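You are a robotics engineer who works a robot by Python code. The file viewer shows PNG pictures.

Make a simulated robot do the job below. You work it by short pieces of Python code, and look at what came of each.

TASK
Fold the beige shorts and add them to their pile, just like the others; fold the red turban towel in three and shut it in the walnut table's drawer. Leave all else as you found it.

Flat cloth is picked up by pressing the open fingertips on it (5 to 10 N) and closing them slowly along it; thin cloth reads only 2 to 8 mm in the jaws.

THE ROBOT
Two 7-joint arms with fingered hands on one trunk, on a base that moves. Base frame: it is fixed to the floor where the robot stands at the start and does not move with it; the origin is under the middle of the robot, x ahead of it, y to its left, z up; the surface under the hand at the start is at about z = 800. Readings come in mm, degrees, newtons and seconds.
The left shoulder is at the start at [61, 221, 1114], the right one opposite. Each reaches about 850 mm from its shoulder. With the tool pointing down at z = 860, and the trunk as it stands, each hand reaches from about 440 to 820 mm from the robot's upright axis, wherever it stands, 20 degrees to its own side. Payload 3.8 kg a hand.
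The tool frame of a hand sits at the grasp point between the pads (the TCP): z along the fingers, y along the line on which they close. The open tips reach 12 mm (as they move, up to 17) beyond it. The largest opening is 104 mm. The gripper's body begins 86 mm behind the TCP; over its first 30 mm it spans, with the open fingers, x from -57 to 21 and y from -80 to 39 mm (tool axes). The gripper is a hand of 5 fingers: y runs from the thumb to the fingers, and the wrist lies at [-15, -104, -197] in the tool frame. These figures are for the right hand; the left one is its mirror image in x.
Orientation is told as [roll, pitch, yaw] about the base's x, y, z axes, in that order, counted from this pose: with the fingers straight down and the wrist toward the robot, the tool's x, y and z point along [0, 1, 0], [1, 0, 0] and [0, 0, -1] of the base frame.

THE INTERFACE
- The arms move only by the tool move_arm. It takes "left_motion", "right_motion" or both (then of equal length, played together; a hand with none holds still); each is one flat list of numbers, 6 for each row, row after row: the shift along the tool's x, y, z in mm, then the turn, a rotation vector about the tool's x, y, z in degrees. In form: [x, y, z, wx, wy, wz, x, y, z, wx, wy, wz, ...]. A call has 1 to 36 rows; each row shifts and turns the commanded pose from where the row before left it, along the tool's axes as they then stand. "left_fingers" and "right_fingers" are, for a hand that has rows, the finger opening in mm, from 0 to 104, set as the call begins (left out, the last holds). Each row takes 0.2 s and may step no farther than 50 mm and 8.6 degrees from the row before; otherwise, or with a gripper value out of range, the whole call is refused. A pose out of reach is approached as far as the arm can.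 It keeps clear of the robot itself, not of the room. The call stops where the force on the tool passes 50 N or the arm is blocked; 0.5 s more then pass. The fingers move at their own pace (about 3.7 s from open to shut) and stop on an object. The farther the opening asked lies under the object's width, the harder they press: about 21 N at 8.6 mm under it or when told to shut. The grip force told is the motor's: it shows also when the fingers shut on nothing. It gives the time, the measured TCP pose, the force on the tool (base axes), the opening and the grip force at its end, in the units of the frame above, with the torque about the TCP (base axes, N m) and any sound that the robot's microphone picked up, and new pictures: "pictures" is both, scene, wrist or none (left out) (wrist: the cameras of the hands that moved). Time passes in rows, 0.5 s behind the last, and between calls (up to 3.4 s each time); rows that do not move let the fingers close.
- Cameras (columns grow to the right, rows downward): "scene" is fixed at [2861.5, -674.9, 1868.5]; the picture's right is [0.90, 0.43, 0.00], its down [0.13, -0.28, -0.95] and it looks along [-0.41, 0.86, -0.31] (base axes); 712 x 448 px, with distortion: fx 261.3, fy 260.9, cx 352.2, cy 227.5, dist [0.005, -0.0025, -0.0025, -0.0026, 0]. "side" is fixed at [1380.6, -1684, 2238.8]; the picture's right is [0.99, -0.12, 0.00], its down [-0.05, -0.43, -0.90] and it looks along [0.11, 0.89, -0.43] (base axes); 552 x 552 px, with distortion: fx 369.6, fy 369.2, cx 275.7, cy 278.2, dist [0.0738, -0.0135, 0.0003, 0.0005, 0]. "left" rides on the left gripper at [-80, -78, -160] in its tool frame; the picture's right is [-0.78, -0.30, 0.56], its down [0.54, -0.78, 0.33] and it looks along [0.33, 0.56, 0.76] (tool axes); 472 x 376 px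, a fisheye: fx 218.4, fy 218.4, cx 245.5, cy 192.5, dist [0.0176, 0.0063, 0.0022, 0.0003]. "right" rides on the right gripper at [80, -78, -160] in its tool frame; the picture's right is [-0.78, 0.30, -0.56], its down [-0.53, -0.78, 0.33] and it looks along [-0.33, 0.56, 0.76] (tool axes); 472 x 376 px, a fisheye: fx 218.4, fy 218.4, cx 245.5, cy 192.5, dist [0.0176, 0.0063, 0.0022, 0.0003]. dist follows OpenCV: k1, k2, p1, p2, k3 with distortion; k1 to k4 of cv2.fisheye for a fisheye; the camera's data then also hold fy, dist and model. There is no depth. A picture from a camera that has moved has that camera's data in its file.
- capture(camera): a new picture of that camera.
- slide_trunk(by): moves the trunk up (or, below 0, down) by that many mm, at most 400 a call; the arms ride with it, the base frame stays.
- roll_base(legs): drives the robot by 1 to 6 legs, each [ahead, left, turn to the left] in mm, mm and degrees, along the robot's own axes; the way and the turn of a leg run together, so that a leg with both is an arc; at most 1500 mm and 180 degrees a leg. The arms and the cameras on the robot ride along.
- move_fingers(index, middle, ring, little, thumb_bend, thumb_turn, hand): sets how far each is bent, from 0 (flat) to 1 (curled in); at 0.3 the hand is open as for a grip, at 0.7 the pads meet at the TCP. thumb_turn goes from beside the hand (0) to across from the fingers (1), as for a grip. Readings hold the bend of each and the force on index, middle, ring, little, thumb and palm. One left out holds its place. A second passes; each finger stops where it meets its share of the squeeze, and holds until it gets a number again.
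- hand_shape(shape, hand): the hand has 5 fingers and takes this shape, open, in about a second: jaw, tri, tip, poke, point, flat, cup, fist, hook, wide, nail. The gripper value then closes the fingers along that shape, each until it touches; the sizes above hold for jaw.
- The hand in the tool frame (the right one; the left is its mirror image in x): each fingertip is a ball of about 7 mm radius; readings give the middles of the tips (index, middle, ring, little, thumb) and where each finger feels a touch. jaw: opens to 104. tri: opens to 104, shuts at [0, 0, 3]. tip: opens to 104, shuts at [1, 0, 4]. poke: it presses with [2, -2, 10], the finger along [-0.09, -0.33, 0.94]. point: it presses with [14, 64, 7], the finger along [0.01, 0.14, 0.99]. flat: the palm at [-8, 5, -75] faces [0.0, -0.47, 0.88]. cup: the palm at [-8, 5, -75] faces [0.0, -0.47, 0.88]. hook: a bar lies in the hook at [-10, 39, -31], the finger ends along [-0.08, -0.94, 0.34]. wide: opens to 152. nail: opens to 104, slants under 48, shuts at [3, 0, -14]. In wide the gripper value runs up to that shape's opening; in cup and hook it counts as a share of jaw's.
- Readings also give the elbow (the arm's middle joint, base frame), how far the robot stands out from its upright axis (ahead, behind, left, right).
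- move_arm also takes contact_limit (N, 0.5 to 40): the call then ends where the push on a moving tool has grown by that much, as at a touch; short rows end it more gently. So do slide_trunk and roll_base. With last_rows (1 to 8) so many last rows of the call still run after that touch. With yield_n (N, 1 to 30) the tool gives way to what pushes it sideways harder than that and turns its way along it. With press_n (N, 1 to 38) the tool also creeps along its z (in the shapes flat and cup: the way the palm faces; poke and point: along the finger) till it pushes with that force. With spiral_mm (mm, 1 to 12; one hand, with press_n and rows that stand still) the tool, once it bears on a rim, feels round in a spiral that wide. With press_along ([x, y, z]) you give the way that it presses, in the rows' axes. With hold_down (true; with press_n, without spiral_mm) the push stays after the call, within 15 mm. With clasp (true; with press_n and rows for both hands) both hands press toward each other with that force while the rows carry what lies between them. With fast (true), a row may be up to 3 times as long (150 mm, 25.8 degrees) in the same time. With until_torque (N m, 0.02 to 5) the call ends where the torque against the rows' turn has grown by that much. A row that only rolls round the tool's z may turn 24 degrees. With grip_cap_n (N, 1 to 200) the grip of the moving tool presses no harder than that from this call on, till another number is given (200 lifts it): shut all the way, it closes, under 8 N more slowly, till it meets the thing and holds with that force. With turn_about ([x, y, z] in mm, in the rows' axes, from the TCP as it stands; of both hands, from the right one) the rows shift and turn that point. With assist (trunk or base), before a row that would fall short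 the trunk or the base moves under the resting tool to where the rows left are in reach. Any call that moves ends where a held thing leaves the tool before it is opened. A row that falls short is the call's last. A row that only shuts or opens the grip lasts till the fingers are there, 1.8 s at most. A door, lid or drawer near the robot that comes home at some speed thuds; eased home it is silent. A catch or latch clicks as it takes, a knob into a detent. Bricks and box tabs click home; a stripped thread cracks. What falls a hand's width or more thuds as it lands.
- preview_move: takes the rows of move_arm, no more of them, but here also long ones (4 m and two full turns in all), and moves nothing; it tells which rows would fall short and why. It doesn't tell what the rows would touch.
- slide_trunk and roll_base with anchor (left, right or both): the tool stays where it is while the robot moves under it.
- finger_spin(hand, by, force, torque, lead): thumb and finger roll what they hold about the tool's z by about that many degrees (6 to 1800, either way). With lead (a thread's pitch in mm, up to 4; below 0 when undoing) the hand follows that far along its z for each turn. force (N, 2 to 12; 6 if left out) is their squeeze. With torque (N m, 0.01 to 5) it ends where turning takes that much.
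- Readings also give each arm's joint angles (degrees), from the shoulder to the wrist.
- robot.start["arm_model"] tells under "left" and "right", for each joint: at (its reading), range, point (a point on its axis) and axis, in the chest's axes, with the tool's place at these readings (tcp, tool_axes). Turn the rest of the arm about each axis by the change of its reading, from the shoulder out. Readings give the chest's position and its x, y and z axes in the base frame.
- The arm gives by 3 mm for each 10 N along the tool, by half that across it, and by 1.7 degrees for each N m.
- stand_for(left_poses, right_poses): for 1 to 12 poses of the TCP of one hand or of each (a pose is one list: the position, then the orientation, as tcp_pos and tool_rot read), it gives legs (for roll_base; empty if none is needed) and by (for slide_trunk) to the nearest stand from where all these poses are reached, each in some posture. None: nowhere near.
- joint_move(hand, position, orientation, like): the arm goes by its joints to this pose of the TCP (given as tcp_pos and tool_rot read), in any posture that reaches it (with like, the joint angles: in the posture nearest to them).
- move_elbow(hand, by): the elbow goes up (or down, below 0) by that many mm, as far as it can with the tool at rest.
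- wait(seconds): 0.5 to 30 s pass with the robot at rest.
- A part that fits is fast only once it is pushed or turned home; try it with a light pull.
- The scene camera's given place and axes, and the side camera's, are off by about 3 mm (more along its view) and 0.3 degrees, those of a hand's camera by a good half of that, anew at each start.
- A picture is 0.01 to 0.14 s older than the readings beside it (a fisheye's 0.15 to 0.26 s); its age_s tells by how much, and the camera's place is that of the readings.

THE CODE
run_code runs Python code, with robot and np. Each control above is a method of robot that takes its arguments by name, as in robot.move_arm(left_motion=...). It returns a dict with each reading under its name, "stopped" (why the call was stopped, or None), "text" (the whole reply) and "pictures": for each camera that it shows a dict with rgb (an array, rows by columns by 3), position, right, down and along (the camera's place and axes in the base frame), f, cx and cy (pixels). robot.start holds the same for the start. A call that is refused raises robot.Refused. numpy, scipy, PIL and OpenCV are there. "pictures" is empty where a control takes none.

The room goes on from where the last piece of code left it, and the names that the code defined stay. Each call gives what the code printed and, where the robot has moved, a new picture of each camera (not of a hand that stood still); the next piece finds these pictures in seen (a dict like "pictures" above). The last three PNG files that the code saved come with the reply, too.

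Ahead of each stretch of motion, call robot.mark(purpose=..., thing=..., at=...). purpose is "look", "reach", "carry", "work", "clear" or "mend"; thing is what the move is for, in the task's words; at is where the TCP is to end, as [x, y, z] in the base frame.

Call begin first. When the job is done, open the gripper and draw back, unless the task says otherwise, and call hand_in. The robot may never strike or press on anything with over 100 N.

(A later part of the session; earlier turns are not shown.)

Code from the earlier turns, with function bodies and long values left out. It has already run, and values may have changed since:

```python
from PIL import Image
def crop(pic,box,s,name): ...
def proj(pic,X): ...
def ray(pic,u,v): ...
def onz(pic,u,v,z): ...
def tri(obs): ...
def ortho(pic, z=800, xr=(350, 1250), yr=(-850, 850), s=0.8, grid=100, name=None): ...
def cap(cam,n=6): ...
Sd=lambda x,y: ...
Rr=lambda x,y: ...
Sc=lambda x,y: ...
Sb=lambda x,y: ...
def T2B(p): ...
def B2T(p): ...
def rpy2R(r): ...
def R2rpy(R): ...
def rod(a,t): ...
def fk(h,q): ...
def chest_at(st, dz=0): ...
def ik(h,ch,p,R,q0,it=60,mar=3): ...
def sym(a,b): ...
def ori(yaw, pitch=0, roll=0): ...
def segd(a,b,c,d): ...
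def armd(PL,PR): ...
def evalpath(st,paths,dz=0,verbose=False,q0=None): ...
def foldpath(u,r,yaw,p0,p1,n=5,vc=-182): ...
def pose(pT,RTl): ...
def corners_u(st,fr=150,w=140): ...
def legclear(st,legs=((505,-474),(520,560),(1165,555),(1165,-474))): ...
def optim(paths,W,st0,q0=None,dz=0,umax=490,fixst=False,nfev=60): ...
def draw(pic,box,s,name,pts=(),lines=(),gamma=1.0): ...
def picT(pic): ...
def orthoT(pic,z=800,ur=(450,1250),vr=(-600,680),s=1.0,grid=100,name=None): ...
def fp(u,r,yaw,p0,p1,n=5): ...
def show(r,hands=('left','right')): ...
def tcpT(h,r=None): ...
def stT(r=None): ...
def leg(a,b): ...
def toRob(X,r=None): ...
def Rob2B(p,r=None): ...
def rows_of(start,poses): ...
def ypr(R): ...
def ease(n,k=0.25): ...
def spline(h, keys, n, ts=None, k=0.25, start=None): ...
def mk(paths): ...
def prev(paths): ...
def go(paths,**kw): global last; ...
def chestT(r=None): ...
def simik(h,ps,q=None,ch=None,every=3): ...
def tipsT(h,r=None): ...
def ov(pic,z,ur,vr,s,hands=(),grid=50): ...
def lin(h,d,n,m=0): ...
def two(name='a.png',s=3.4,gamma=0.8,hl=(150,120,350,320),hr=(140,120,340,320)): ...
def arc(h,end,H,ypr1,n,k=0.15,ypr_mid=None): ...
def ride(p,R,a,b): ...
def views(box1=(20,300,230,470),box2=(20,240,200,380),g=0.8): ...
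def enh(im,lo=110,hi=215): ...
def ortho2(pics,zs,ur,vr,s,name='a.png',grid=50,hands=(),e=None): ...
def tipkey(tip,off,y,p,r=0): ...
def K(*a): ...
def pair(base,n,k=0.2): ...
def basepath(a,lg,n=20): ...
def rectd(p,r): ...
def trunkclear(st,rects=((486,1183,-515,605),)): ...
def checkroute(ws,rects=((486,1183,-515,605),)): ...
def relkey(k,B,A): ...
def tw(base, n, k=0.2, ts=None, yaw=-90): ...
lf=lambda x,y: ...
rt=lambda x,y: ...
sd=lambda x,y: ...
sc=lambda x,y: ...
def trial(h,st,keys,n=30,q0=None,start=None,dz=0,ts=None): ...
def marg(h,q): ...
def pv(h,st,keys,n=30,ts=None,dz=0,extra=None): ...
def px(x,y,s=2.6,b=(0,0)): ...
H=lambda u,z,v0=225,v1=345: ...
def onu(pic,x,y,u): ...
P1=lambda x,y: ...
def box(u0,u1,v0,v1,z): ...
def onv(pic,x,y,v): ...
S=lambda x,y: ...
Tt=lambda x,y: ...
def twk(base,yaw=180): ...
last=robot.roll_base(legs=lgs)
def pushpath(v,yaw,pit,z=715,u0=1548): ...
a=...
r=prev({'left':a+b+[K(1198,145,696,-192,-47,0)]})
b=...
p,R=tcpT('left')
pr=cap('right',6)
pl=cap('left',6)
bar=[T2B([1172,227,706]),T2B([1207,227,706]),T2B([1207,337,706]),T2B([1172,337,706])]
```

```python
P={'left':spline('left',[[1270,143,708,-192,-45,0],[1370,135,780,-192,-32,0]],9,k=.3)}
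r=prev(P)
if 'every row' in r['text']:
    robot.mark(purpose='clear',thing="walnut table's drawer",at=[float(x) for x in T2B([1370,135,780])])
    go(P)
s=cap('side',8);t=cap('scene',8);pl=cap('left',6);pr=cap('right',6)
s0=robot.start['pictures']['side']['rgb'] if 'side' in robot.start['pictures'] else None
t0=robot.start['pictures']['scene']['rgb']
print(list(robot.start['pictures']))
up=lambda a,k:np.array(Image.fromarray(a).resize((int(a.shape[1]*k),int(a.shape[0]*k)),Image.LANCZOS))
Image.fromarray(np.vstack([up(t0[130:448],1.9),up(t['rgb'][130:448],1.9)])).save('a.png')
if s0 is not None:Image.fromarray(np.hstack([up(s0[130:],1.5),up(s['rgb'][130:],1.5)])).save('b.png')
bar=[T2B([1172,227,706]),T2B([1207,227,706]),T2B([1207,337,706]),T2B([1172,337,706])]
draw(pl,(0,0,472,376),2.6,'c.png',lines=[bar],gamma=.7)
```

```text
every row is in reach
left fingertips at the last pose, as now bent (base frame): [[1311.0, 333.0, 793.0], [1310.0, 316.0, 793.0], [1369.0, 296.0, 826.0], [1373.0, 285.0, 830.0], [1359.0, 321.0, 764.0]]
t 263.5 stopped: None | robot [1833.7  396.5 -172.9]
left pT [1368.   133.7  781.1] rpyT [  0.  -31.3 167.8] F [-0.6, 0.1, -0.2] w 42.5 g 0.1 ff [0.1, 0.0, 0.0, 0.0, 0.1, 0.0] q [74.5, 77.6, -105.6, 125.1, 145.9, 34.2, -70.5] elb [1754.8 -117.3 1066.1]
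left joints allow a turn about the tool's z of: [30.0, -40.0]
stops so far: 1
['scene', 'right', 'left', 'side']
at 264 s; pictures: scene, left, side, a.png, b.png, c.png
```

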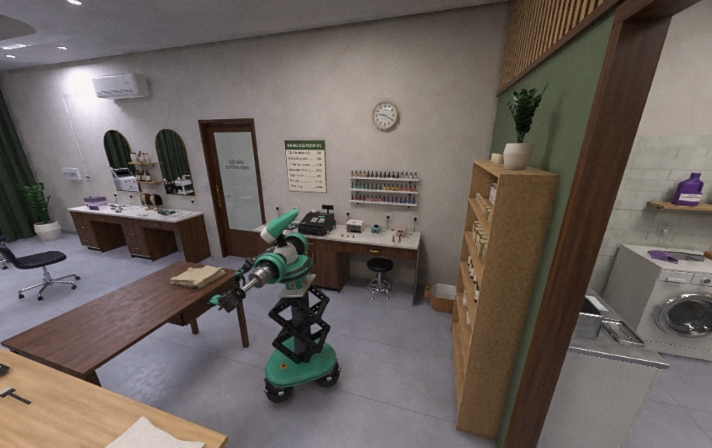

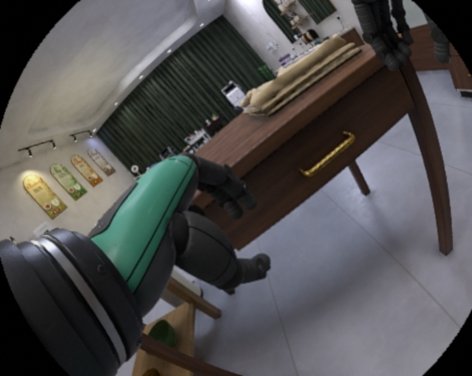

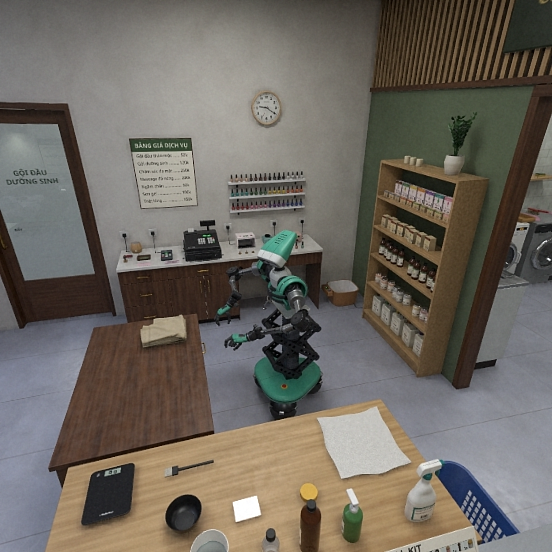

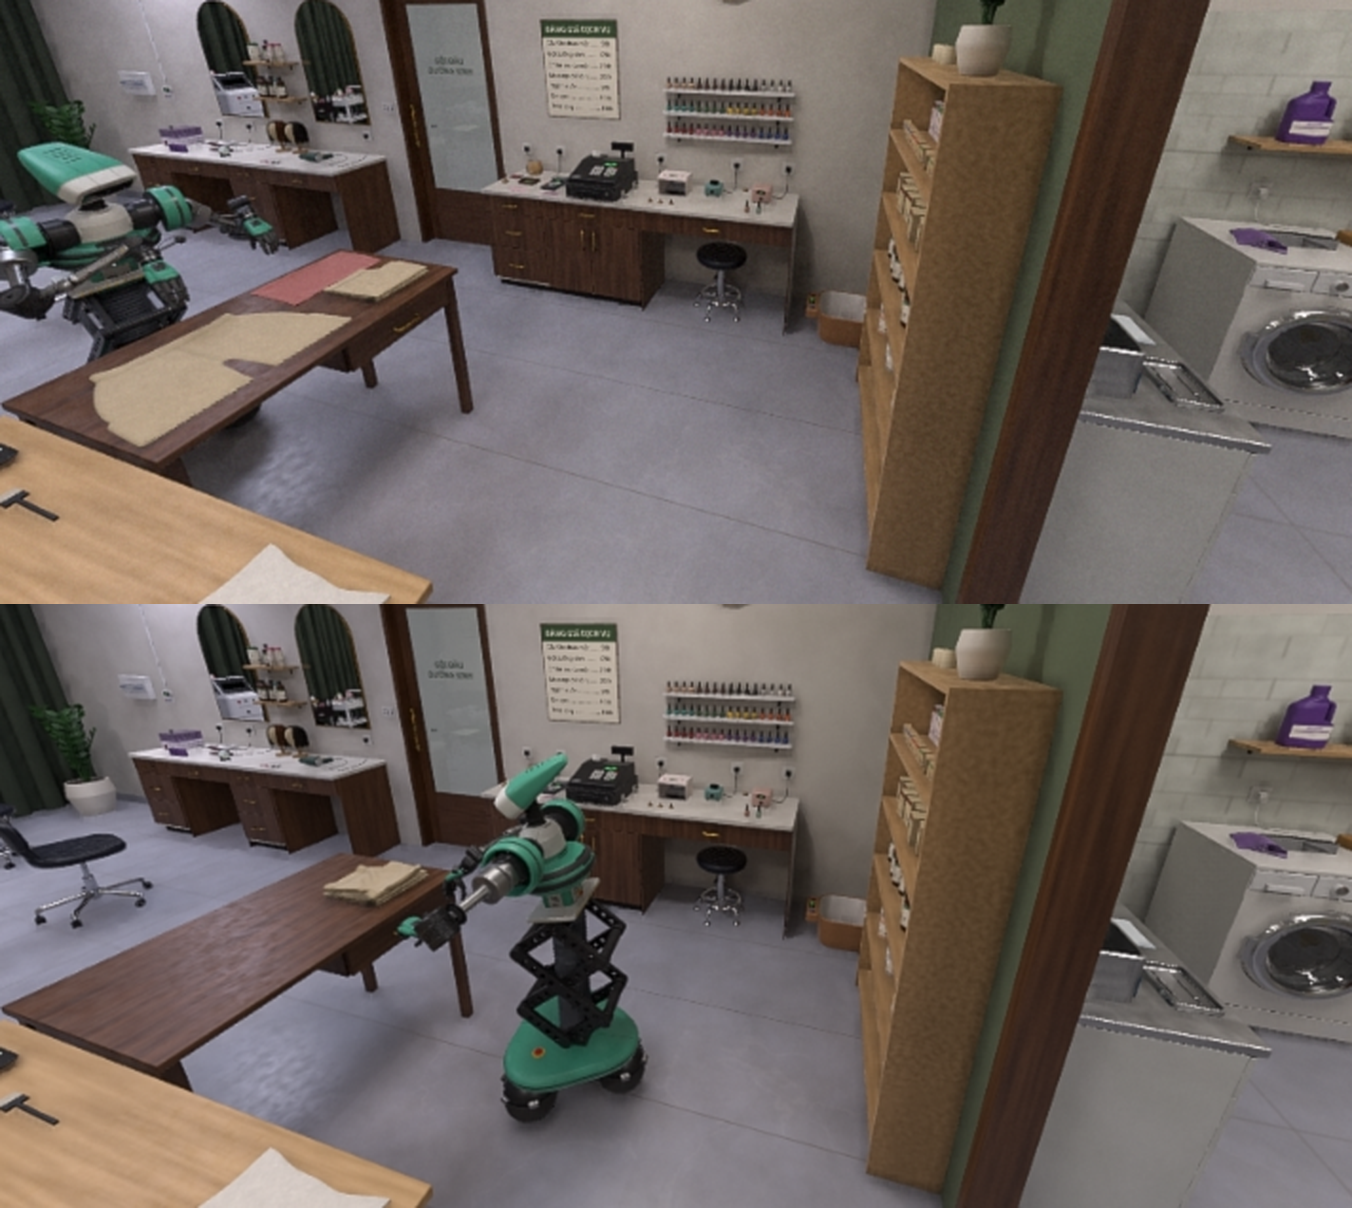

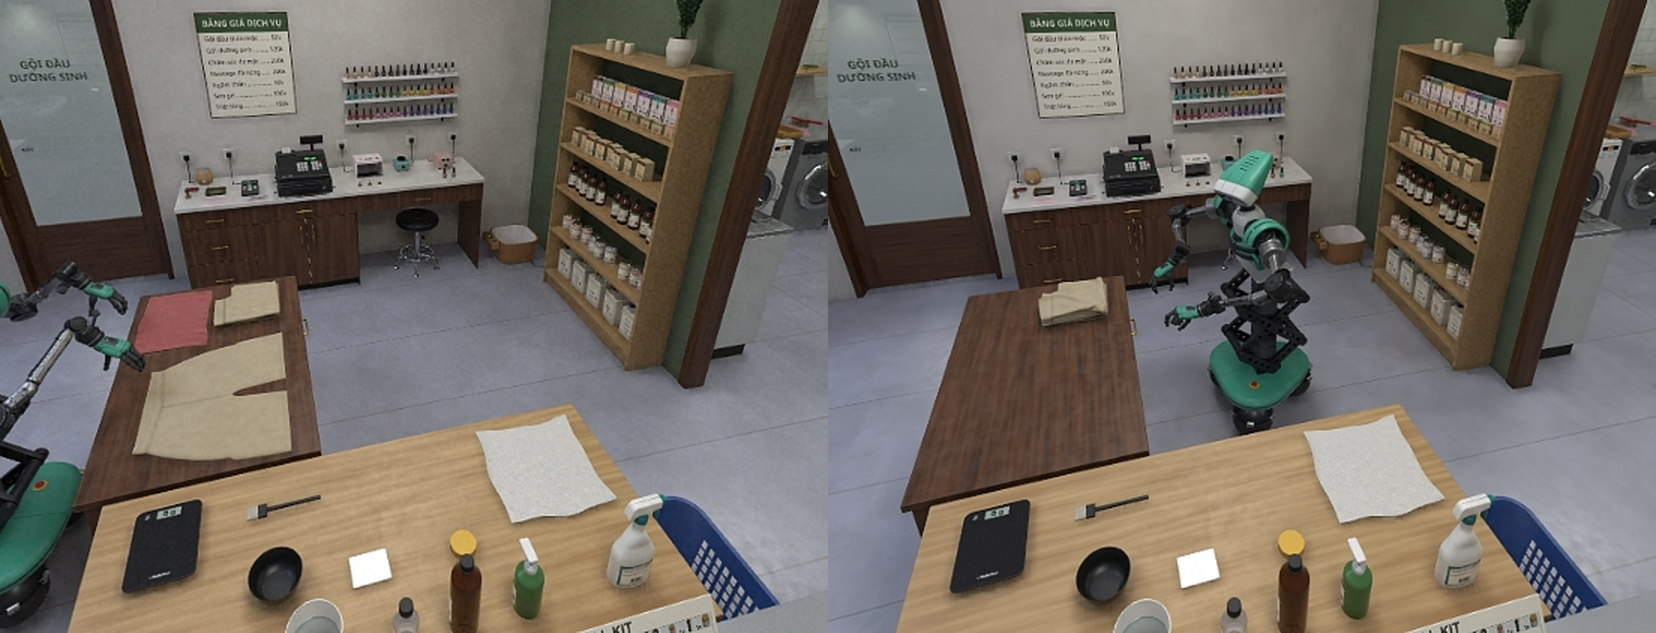

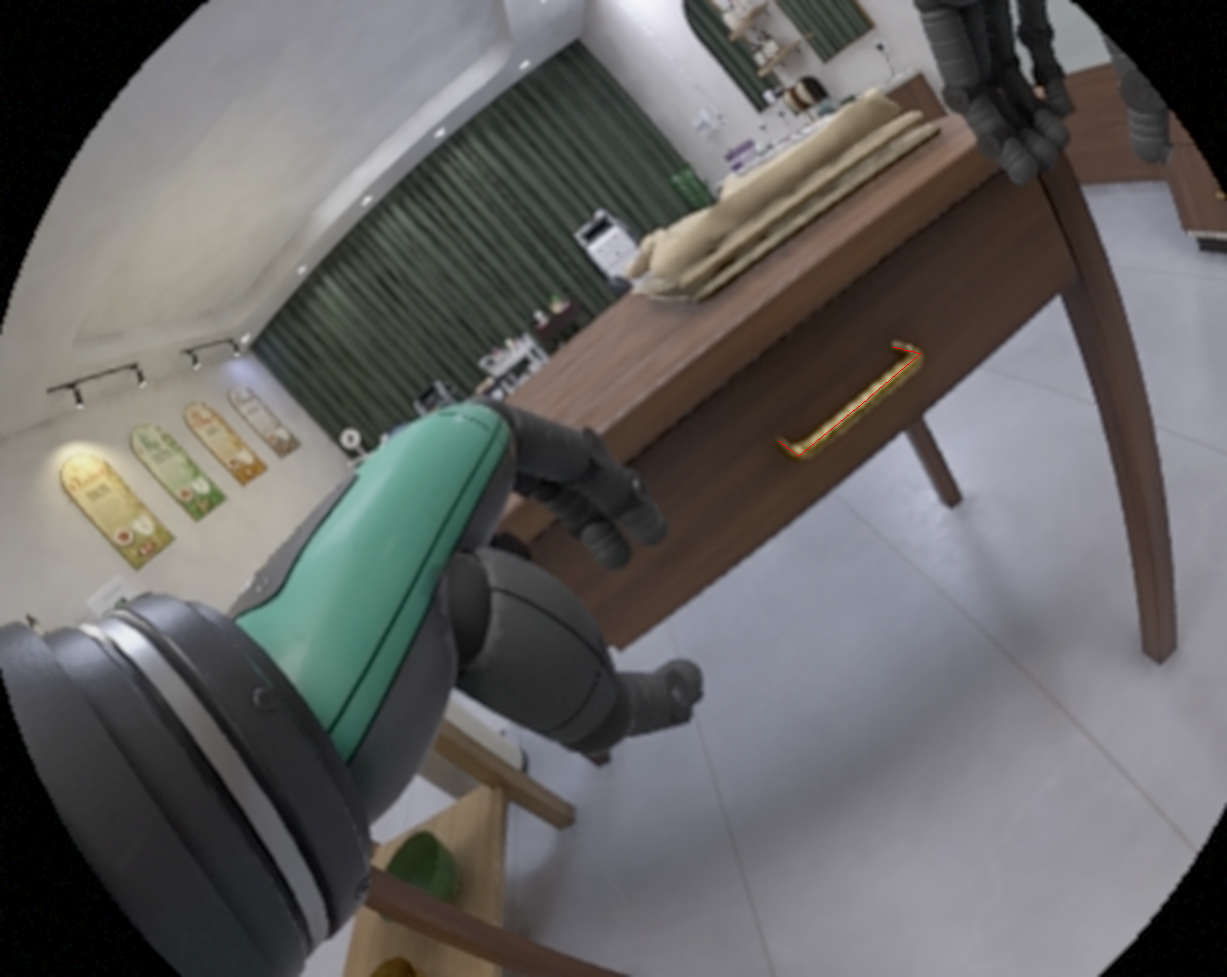

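Request:
hand_in()

```text
Handed in.
```

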